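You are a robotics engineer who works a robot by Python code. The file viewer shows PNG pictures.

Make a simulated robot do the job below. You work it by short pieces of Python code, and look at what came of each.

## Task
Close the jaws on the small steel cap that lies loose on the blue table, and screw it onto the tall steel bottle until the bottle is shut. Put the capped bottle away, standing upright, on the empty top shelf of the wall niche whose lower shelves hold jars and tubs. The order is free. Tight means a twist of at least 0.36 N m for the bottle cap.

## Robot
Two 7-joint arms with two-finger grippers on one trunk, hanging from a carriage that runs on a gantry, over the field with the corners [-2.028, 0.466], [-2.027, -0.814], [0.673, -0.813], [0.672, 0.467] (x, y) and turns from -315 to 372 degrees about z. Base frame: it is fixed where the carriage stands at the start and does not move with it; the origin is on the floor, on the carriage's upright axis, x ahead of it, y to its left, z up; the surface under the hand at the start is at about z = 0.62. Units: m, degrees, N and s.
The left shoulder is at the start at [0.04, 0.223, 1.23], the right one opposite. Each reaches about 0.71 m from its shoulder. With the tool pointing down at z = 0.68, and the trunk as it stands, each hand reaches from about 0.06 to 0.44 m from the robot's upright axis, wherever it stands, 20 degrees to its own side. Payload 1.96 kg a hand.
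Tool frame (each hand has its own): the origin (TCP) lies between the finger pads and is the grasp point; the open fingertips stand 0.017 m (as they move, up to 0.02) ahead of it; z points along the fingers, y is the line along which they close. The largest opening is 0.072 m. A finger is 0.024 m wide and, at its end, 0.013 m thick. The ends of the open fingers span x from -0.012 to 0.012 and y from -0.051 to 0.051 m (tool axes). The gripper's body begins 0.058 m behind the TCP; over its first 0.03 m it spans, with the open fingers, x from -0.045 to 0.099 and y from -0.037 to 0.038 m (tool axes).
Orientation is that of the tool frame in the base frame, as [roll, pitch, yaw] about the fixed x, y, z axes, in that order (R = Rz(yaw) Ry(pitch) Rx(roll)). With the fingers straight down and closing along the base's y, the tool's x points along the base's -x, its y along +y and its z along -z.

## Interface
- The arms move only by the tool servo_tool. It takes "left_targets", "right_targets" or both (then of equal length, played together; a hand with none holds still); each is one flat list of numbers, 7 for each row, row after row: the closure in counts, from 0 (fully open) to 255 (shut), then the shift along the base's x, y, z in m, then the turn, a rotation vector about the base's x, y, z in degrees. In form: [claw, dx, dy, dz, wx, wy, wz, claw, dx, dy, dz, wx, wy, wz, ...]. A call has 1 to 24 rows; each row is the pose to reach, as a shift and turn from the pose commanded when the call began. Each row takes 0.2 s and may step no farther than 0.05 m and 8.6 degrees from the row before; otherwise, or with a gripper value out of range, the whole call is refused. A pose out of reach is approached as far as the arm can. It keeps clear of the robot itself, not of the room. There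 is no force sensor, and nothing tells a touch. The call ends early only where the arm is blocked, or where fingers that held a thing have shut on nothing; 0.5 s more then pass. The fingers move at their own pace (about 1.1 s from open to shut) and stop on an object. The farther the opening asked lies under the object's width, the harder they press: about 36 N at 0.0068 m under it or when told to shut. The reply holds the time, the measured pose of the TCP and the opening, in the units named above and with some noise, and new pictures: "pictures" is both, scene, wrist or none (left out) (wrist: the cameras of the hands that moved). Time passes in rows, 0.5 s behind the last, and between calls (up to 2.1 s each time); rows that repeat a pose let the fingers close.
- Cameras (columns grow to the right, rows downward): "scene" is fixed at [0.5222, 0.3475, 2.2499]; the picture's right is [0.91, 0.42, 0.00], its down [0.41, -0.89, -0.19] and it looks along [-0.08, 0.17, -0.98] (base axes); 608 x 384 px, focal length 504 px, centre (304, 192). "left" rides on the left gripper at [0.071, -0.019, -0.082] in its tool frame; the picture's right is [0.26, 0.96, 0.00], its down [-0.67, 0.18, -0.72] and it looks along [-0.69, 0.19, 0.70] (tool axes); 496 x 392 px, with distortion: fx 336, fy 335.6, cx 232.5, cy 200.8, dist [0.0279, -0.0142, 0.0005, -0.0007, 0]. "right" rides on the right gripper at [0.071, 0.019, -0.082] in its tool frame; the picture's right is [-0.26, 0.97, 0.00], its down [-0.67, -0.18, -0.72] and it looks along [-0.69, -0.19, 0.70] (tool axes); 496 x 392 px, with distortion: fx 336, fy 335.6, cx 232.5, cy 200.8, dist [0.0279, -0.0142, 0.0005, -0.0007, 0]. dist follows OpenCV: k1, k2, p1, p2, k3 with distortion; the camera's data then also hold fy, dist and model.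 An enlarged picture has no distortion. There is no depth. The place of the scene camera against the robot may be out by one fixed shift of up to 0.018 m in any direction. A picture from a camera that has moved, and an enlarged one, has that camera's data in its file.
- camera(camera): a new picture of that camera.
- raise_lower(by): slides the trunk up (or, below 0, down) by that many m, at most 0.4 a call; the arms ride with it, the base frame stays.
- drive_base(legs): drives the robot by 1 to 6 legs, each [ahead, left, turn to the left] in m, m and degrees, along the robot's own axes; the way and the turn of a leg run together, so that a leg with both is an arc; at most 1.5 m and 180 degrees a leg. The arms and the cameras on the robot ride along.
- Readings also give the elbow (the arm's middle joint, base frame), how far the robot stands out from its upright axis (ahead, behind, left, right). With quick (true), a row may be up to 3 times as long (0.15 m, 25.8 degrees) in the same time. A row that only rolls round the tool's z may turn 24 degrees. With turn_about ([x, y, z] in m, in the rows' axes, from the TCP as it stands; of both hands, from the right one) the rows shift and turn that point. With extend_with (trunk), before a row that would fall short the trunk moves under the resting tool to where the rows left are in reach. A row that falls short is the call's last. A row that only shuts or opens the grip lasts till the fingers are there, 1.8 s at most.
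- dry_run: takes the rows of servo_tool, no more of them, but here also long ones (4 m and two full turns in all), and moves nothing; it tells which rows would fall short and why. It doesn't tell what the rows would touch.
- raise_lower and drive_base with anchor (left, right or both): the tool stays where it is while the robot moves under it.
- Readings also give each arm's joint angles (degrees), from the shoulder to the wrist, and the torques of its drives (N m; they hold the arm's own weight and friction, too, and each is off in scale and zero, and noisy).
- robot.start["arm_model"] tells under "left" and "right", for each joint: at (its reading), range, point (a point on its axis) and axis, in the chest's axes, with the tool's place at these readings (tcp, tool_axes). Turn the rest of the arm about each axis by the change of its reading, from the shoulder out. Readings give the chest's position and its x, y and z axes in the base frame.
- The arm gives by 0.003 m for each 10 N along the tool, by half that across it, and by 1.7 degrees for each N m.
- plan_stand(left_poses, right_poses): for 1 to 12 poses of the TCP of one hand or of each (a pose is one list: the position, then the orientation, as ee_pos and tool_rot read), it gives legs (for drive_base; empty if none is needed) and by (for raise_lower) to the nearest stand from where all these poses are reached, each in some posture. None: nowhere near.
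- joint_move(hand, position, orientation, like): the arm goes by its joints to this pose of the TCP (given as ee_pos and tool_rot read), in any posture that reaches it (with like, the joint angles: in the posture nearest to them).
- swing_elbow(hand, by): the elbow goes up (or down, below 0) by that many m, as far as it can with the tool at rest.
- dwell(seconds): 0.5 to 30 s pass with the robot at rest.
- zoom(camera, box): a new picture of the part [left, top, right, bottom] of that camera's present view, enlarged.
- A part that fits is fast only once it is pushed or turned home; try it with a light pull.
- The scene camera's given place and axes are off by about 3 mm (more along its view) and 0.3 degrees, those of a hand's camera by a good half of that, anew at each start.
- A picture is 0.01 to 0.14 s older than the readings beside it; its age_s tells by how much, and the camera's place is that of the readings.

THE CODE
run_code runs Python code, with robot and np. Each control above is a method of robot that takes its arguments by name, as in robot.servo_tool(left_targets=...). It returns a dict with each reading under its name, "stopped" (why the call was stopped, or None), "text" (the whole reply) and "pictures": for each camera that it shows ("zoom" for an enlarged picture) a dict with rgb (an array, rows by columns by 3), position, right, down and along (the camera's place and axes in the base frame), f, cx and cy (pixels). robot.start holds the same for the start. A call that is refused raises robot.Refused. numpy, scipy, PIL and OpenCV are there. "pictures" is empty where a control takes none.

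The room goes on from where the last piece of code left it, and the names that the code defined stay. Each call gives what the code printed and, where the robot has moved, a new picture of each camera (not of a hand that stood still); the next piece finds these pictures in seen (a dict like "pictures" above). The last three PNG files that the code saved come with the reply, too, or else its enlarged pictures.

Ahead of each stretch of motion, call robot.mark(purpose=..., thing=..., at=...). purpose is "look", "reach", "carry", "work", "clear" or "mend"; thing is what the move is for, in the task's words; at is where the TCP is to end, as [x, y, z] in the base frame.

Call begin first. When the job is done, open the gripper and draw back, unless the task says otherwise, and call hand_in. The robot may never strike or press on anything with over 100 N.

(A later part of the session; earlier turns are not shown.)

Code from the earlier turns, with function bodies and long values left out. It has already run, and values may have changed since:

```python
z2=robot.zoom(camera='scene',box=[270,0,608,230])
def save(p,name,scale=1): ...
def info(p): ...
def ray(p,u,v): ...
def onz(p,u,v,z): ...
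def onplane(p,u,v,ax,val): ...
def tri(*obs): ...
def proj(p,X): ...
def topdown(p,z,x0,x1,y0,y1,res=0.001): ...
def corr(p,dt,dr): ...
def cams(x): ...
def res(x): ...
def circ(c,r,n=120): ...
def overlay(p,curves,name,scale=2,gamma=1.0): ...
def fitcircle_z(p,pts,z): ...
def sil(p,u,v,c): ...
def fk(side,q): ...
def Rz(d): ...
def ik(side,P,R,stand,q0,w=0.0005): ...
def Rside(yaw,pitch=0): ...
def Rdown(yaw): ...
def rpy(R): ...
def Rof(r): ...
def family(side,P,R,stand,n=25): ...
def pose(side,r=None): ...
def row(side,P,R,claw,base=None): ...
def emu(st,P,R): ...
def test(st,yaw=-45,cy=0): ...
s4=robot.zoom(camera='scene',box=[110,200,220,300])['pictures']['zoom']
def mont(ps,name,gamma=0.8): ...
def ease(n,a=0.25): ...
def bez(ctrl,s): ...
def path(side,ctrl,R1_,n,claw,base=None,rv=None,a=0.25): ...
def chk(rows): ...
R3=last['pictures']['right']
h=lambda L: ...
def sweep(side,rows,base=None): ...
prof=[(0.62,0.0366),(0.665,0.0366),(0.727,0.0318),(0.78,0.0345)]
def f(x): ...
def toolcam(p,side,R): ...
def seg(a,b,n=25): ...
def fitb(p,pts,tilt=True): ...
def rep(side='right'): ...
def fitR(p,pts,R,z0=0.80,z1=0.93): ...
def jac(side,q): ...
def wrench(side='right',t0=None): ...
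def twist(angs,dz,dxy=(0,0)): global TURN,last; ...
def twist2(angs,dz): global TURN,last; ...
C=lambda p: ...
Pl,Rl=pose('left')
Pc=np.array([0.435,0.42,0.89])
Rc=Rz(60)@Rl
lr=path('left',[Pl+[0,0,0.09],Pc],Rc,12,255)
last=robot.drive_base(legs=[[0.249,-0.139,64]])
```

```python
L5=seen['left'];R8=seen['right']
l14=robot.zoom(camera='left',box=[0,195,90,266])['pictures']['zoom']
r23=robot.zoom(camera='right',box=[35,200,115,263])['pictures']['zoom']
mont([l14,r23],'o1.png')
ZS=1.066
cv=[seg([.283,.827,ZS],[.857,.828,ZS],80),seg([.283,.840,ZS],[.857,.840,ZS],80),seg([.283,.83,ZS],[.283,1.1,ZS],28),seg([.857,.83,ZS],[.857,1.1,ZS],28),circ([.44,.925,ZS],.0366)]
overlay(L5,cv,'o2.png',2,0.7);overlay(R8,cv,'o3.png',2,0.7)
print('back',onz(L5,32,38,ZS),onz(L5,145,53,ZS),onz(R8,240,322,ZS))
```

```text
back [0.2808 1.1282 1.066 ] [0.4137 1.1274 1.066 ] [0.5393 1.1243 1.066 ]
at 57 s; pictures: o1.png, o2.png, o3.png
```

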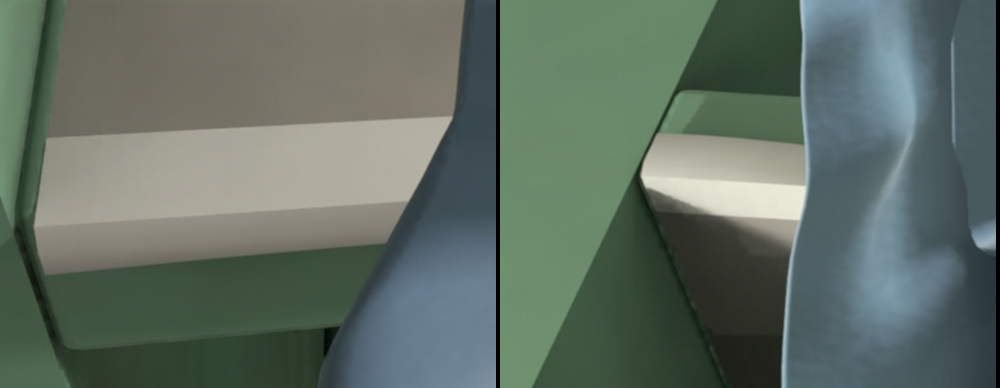

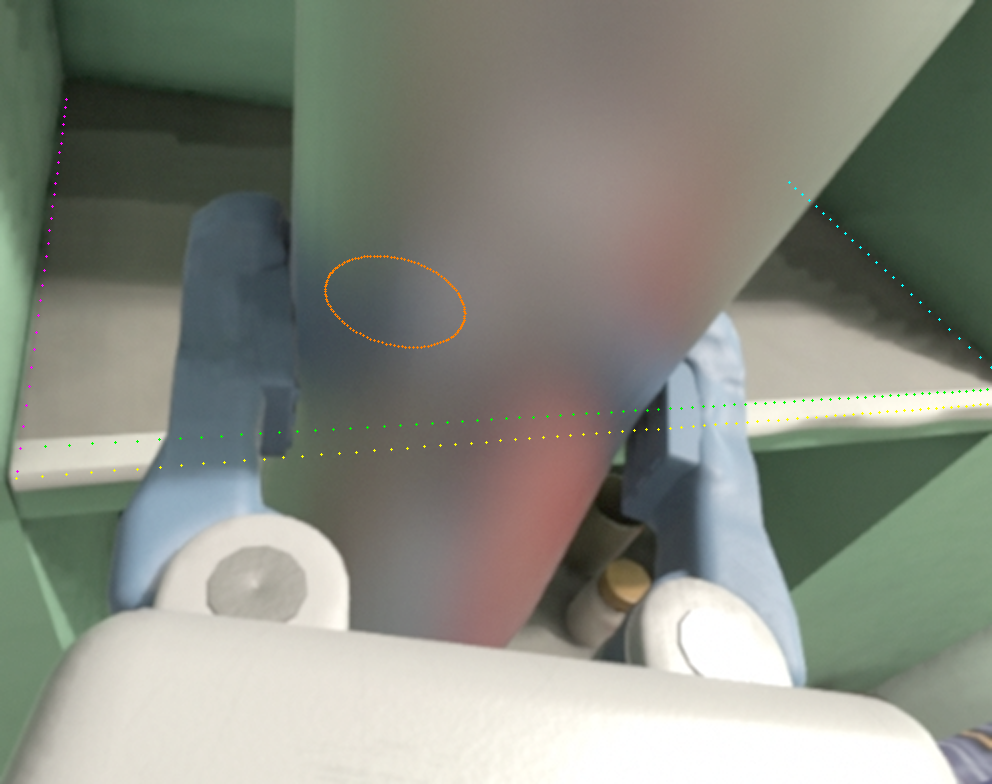

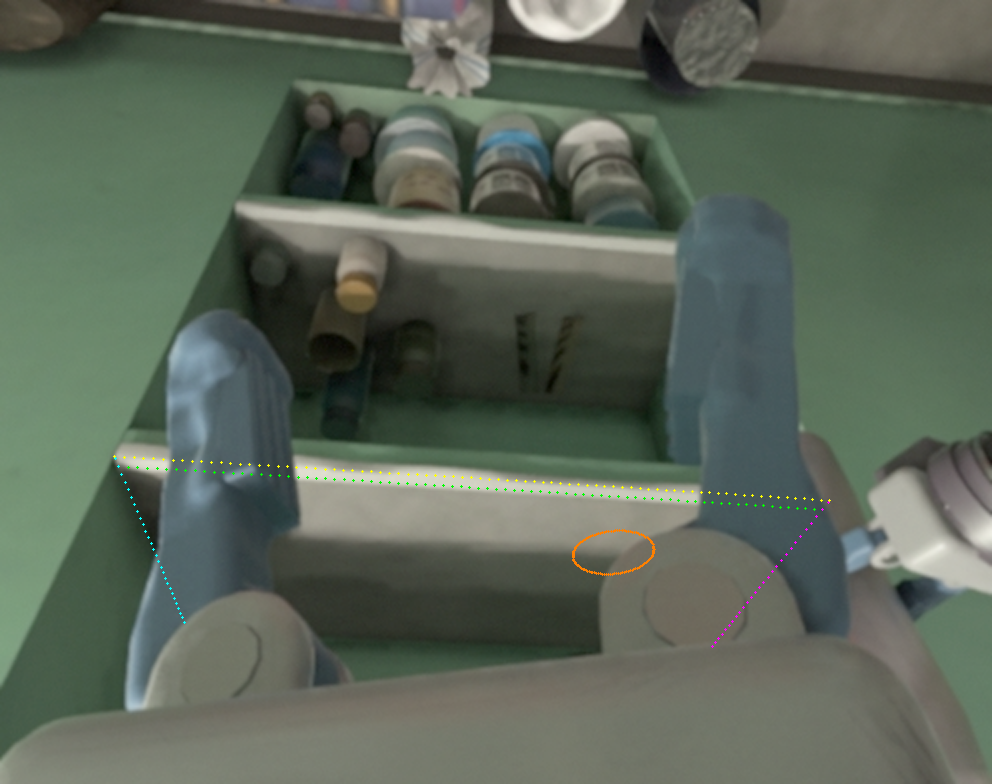

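```python
Pl,Rl=pose('left')
Pt=np.array([0.442,0.915,1.180])
robot.mark(purpose='carry',thing='capped bottle',at=[0.442,0.915,1.174])
lr=path('left',[[0.425,0.868,1.21],[Pt[0],Pt[1],1.208],Pt],Rl,12,255,a=0.35)
d=robot.dry_run(left_targets=lr+row('left',Pt-[0,0,0.014],Rl,255)+row('left',Pt-[0,0,0.008]-0.18*Rl[:,2],Rl,0))['text'];print(d,chk(lr))
if 'every row' in d:
    last=robot.servo_tool(left_targets=lr,pictures='wrist');print(last['text'])
    r24=robot.zoom(camera='right',box=[270,245,360,316])['pictures']['zoom']
    P,R=pose('left');cb_=P+0.011*R[:,2]
    overlay(r24,[circ([cb_[0],cb_[1],ZS],.0366)],'o1.png',2,0.8)
```

```text
every row is in reach (np.float64(0.026145471652773495), np.float64(0.0))
t: 59.4
left_ee_pos: [0.4422, 0.9146, 1.1804]
left_tool_rot: [157.1, -89.8, 95.1]
left_opening: 0.0639
left_joint angles: [35.1, 4.6, 122.8, 53.9, -49.1, 15.0, 33.2]
left_joint torques: [17.19, -2.72, 1.2, 5.47, -1.5, -1.25, 0.05]
left_elbow: [0.1919, 0.6022, 1.245]
right_ee_pos: [0.62, 0.478, 1.3205]
right_tool_rot: [-179.9, -0.3, -69.2]
right_opening: 0.0721
right_joint angles: [158.8, 37.2, 35.7, 137.0, 52.4, -32.2, -51.7]
right_joint torques: [8.67, -2.15, 5.01, -2.44, 0.18, -0.04, 0.1]
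right_elbow: [0.6923, 0.2872, 1.6452]
left joints allow a turn about the tool's z of: [360.0, -150.0]
trunk travel left (down, up): [-0.772, 0.068]
robot x, y, heading: [0.2992, 0.3256, 64.4]
stands out: [0.619, 0.094, 0.296, 0.439]
chest position: [0.3026, 0.3238, 1.4501]
chest axes: [[0.4369, 0.8995, -0.0001], [-0.8995, 0.4369, 0.0], [0.0001, 0.0001, 1.0]]
at 59 s; pictures: scene, left, o1.png
```

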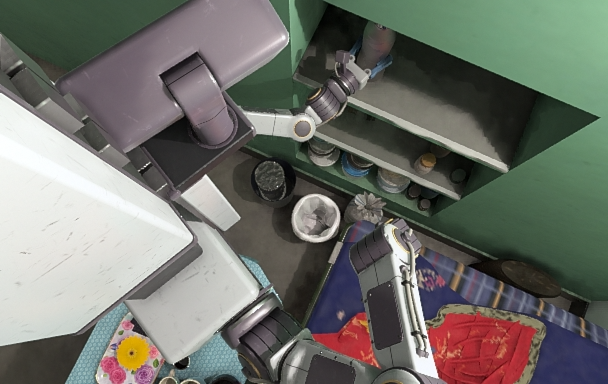

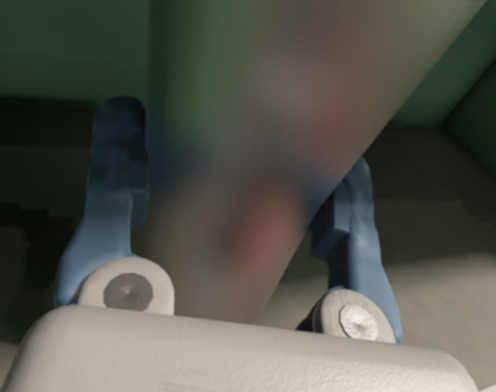

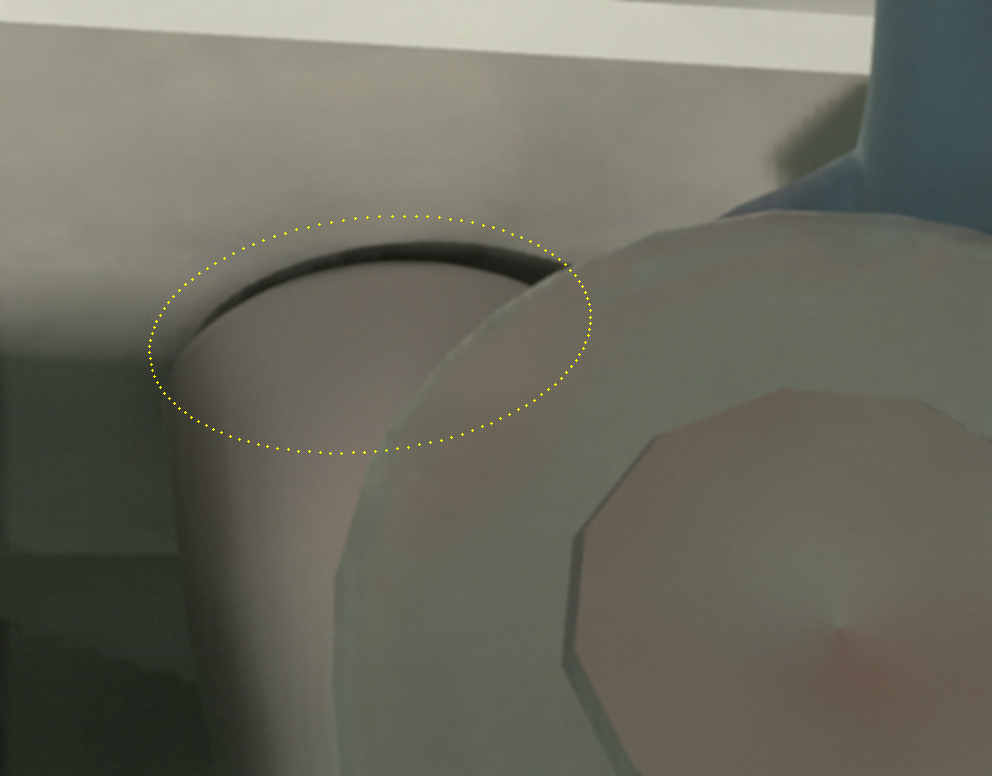

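```python
lr=[]
for dz in (-0.003,-0.0058,-0.008): lr+=[255,0,0,dz,0,0,0]
last=robot.servo_tool(left_targets=lr,pictures='wrist');rep('left')
r25=robot.zoom(camera='right',box=[270,245,360,316])['pictures']['zoom']
overlay(r25,[circ([cb_[0],cb_[1],ZS],.0366)],'o1.png',2,0.8)
```

```text
stop None pos [0.4435 0.9157 1.1773] bycam [0.4432 0.9153 1.1788] rot [20.6, -90.0, -128.4] open 0.0639 0.0721
  Rq [158.7, 37.2, 35.7, 137.1, 52.4, -32.1, -51.7] 
  Rt [7.75, -2.53, 5.01, -2.28, 0.1, 0.05, 0.09] 
  Lt [7.32, -1.36, 0.27, 1.07, 0.5, 0.92, 0.14]
at 60 s; pictures: scene, left, o1.png
```

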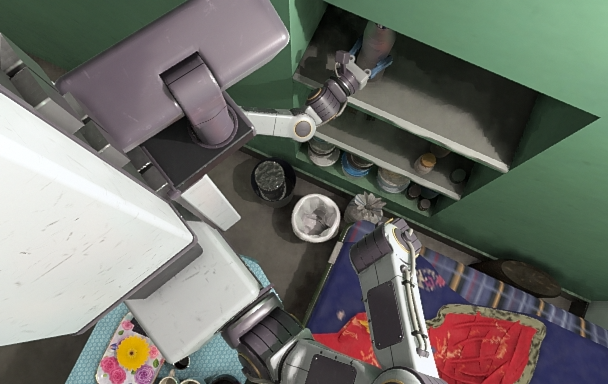

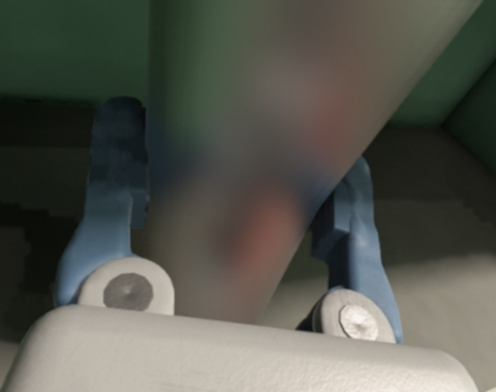

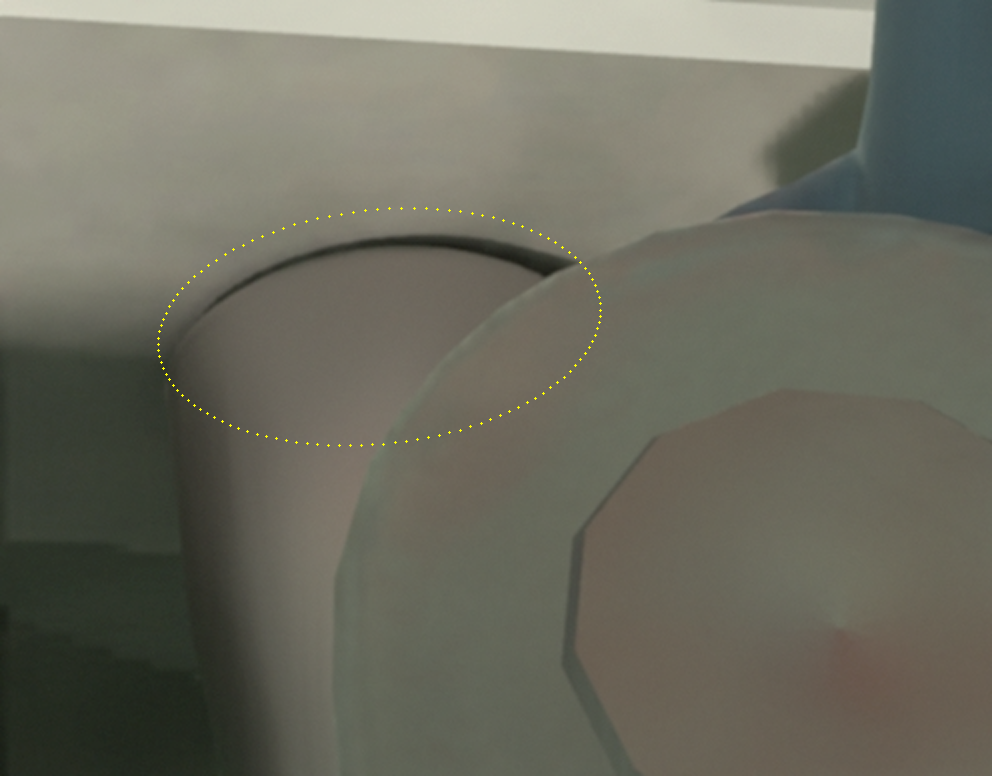

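```python
P,R=pose('left');zb_=R[:,2].copy();zb_[2]=0;zb_/=np.linalg.norm(zb_)
robot.mark(purpose='clear',thing='capped bottle',at=list(map(float,P-0.17*zb_)))
lr=[255,0,0,0.004,0,0,0, 0,0,0,0.004,0,0,0]
last=robot.servo_tool(left_targets=lr,pictures='wrist');rep('left');save(last['pictures']['left'],'o1.png')
if last['left_opening']>0.071:
    lr=[]
    for s_ in ease(10,0.4): lr+=[0,*map(float,-0.17*s_*zb_),0,0,0]
    last=robot.servo_tool(left_targets=lr,pictures='wrist');rep('left')
```

```text
stop None pos [0.441  0.9155 1.1767] bycam [0.4401 0.9155 1.1765] rot [11.7, -89.9, -119.4] open 0.0722 0.0721
  Rq [158.8, 37.2, 35.7, 137.0, 52.4, -32.3, -51.7] 
  Rt [8.07, -2.68, 5.03, -2.48, 0.17, 0.04, 0.11] 
  Lt [15.31, -2.97, 1.15, 4.68, -1.23, -0.99, 0.03]
stop None pos [0.3915 0.7546 1.1748] bycam [0.3918 0.7543 1.1763] rot [-176.0, -89.8, 68.1] open 0.0722 0.0721
  Rq [158.8, 37.2, 35.7, 137.0, 52.4, -32.2, -51.7] 
  Rt [8.49, -2.73, 4.88, -2.49, 0.12, 0.05, 0.11] 
  Lt [7.76, -3.93, 0.88, 5.17, -0.19, -1.21, -0.01]
at 64 s; pictures: scene, left, o1.png
```

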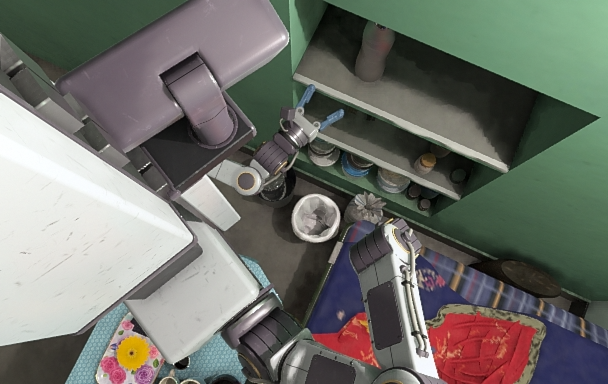

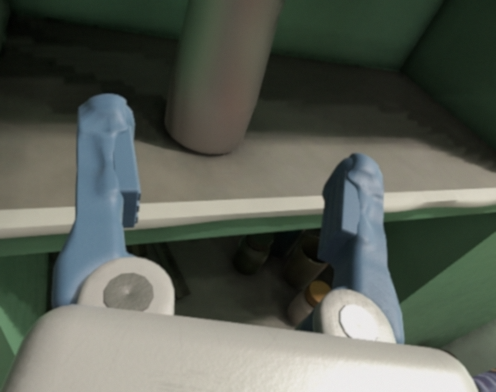

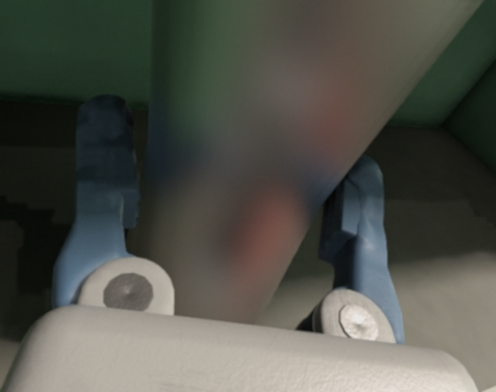

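```python
L6=robot.camera(camera='left')['pictures']['left']
c_,r_,e=fitcircle_z(L6,[(168,135),(182,147),(205,154),(225,153),(240,145)],1.069);print(c_,r_)
cc=[0.4445,0.926]
overlay(L6,[circ([*cc,z-0.62+1.069],r) for z,r in prof],'o1.png',2,0.7)
sf=robot.zoom(camera='scene',box=[270,0,608,230])['pictures']['zoom']
mont([z2['pictures']['zoom'],sf],'o2.png')
```

```text
[0.4493 0.9306] 0.03745628044362534
at 64 s; pictures: o1.png, o2.png
```

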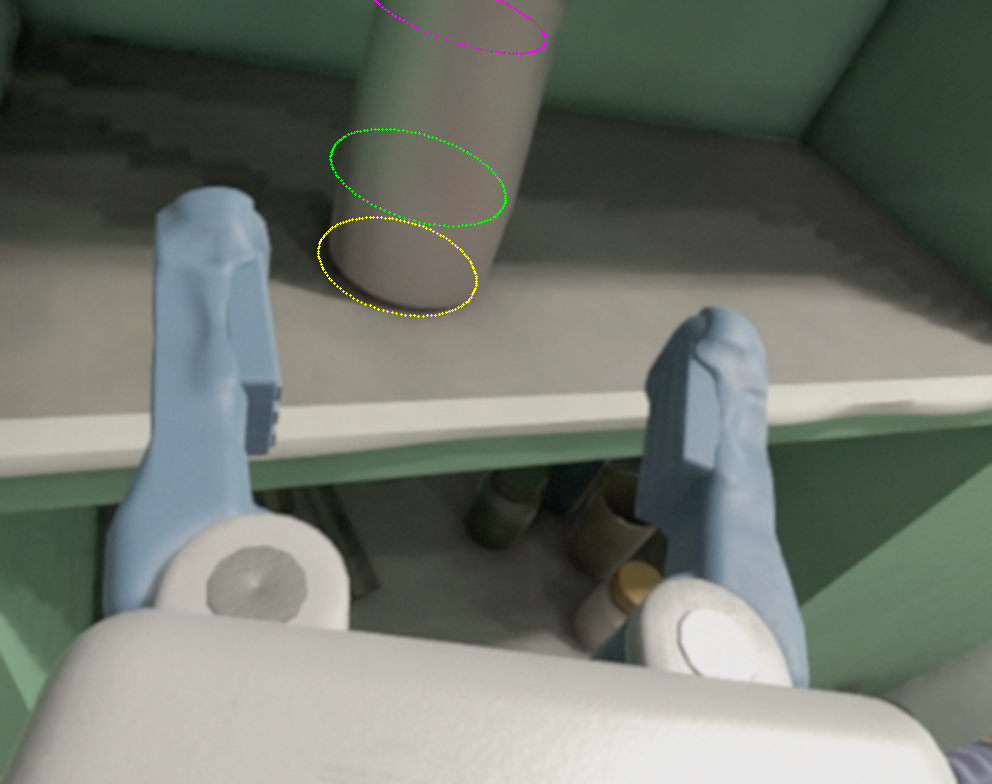

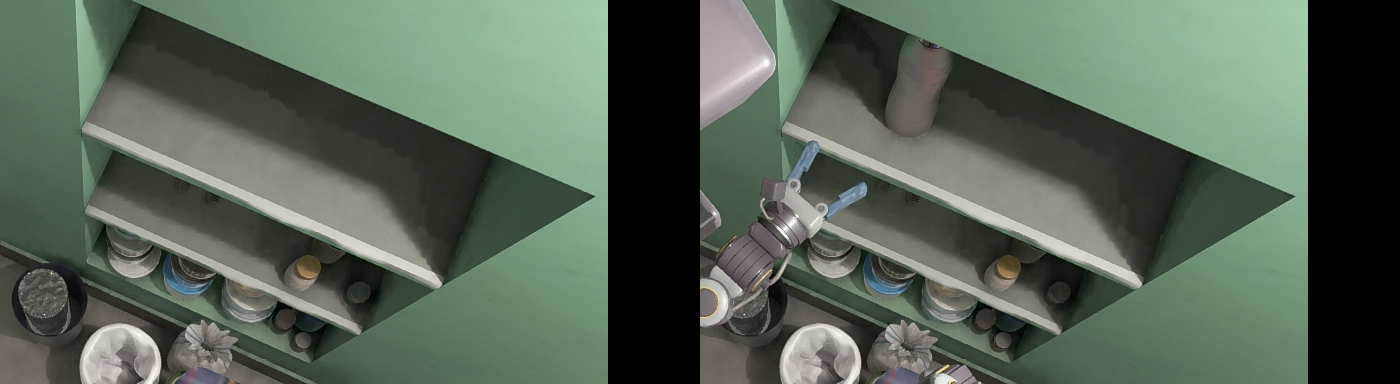

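Request:
hand_in()

```text
Handed in.
```

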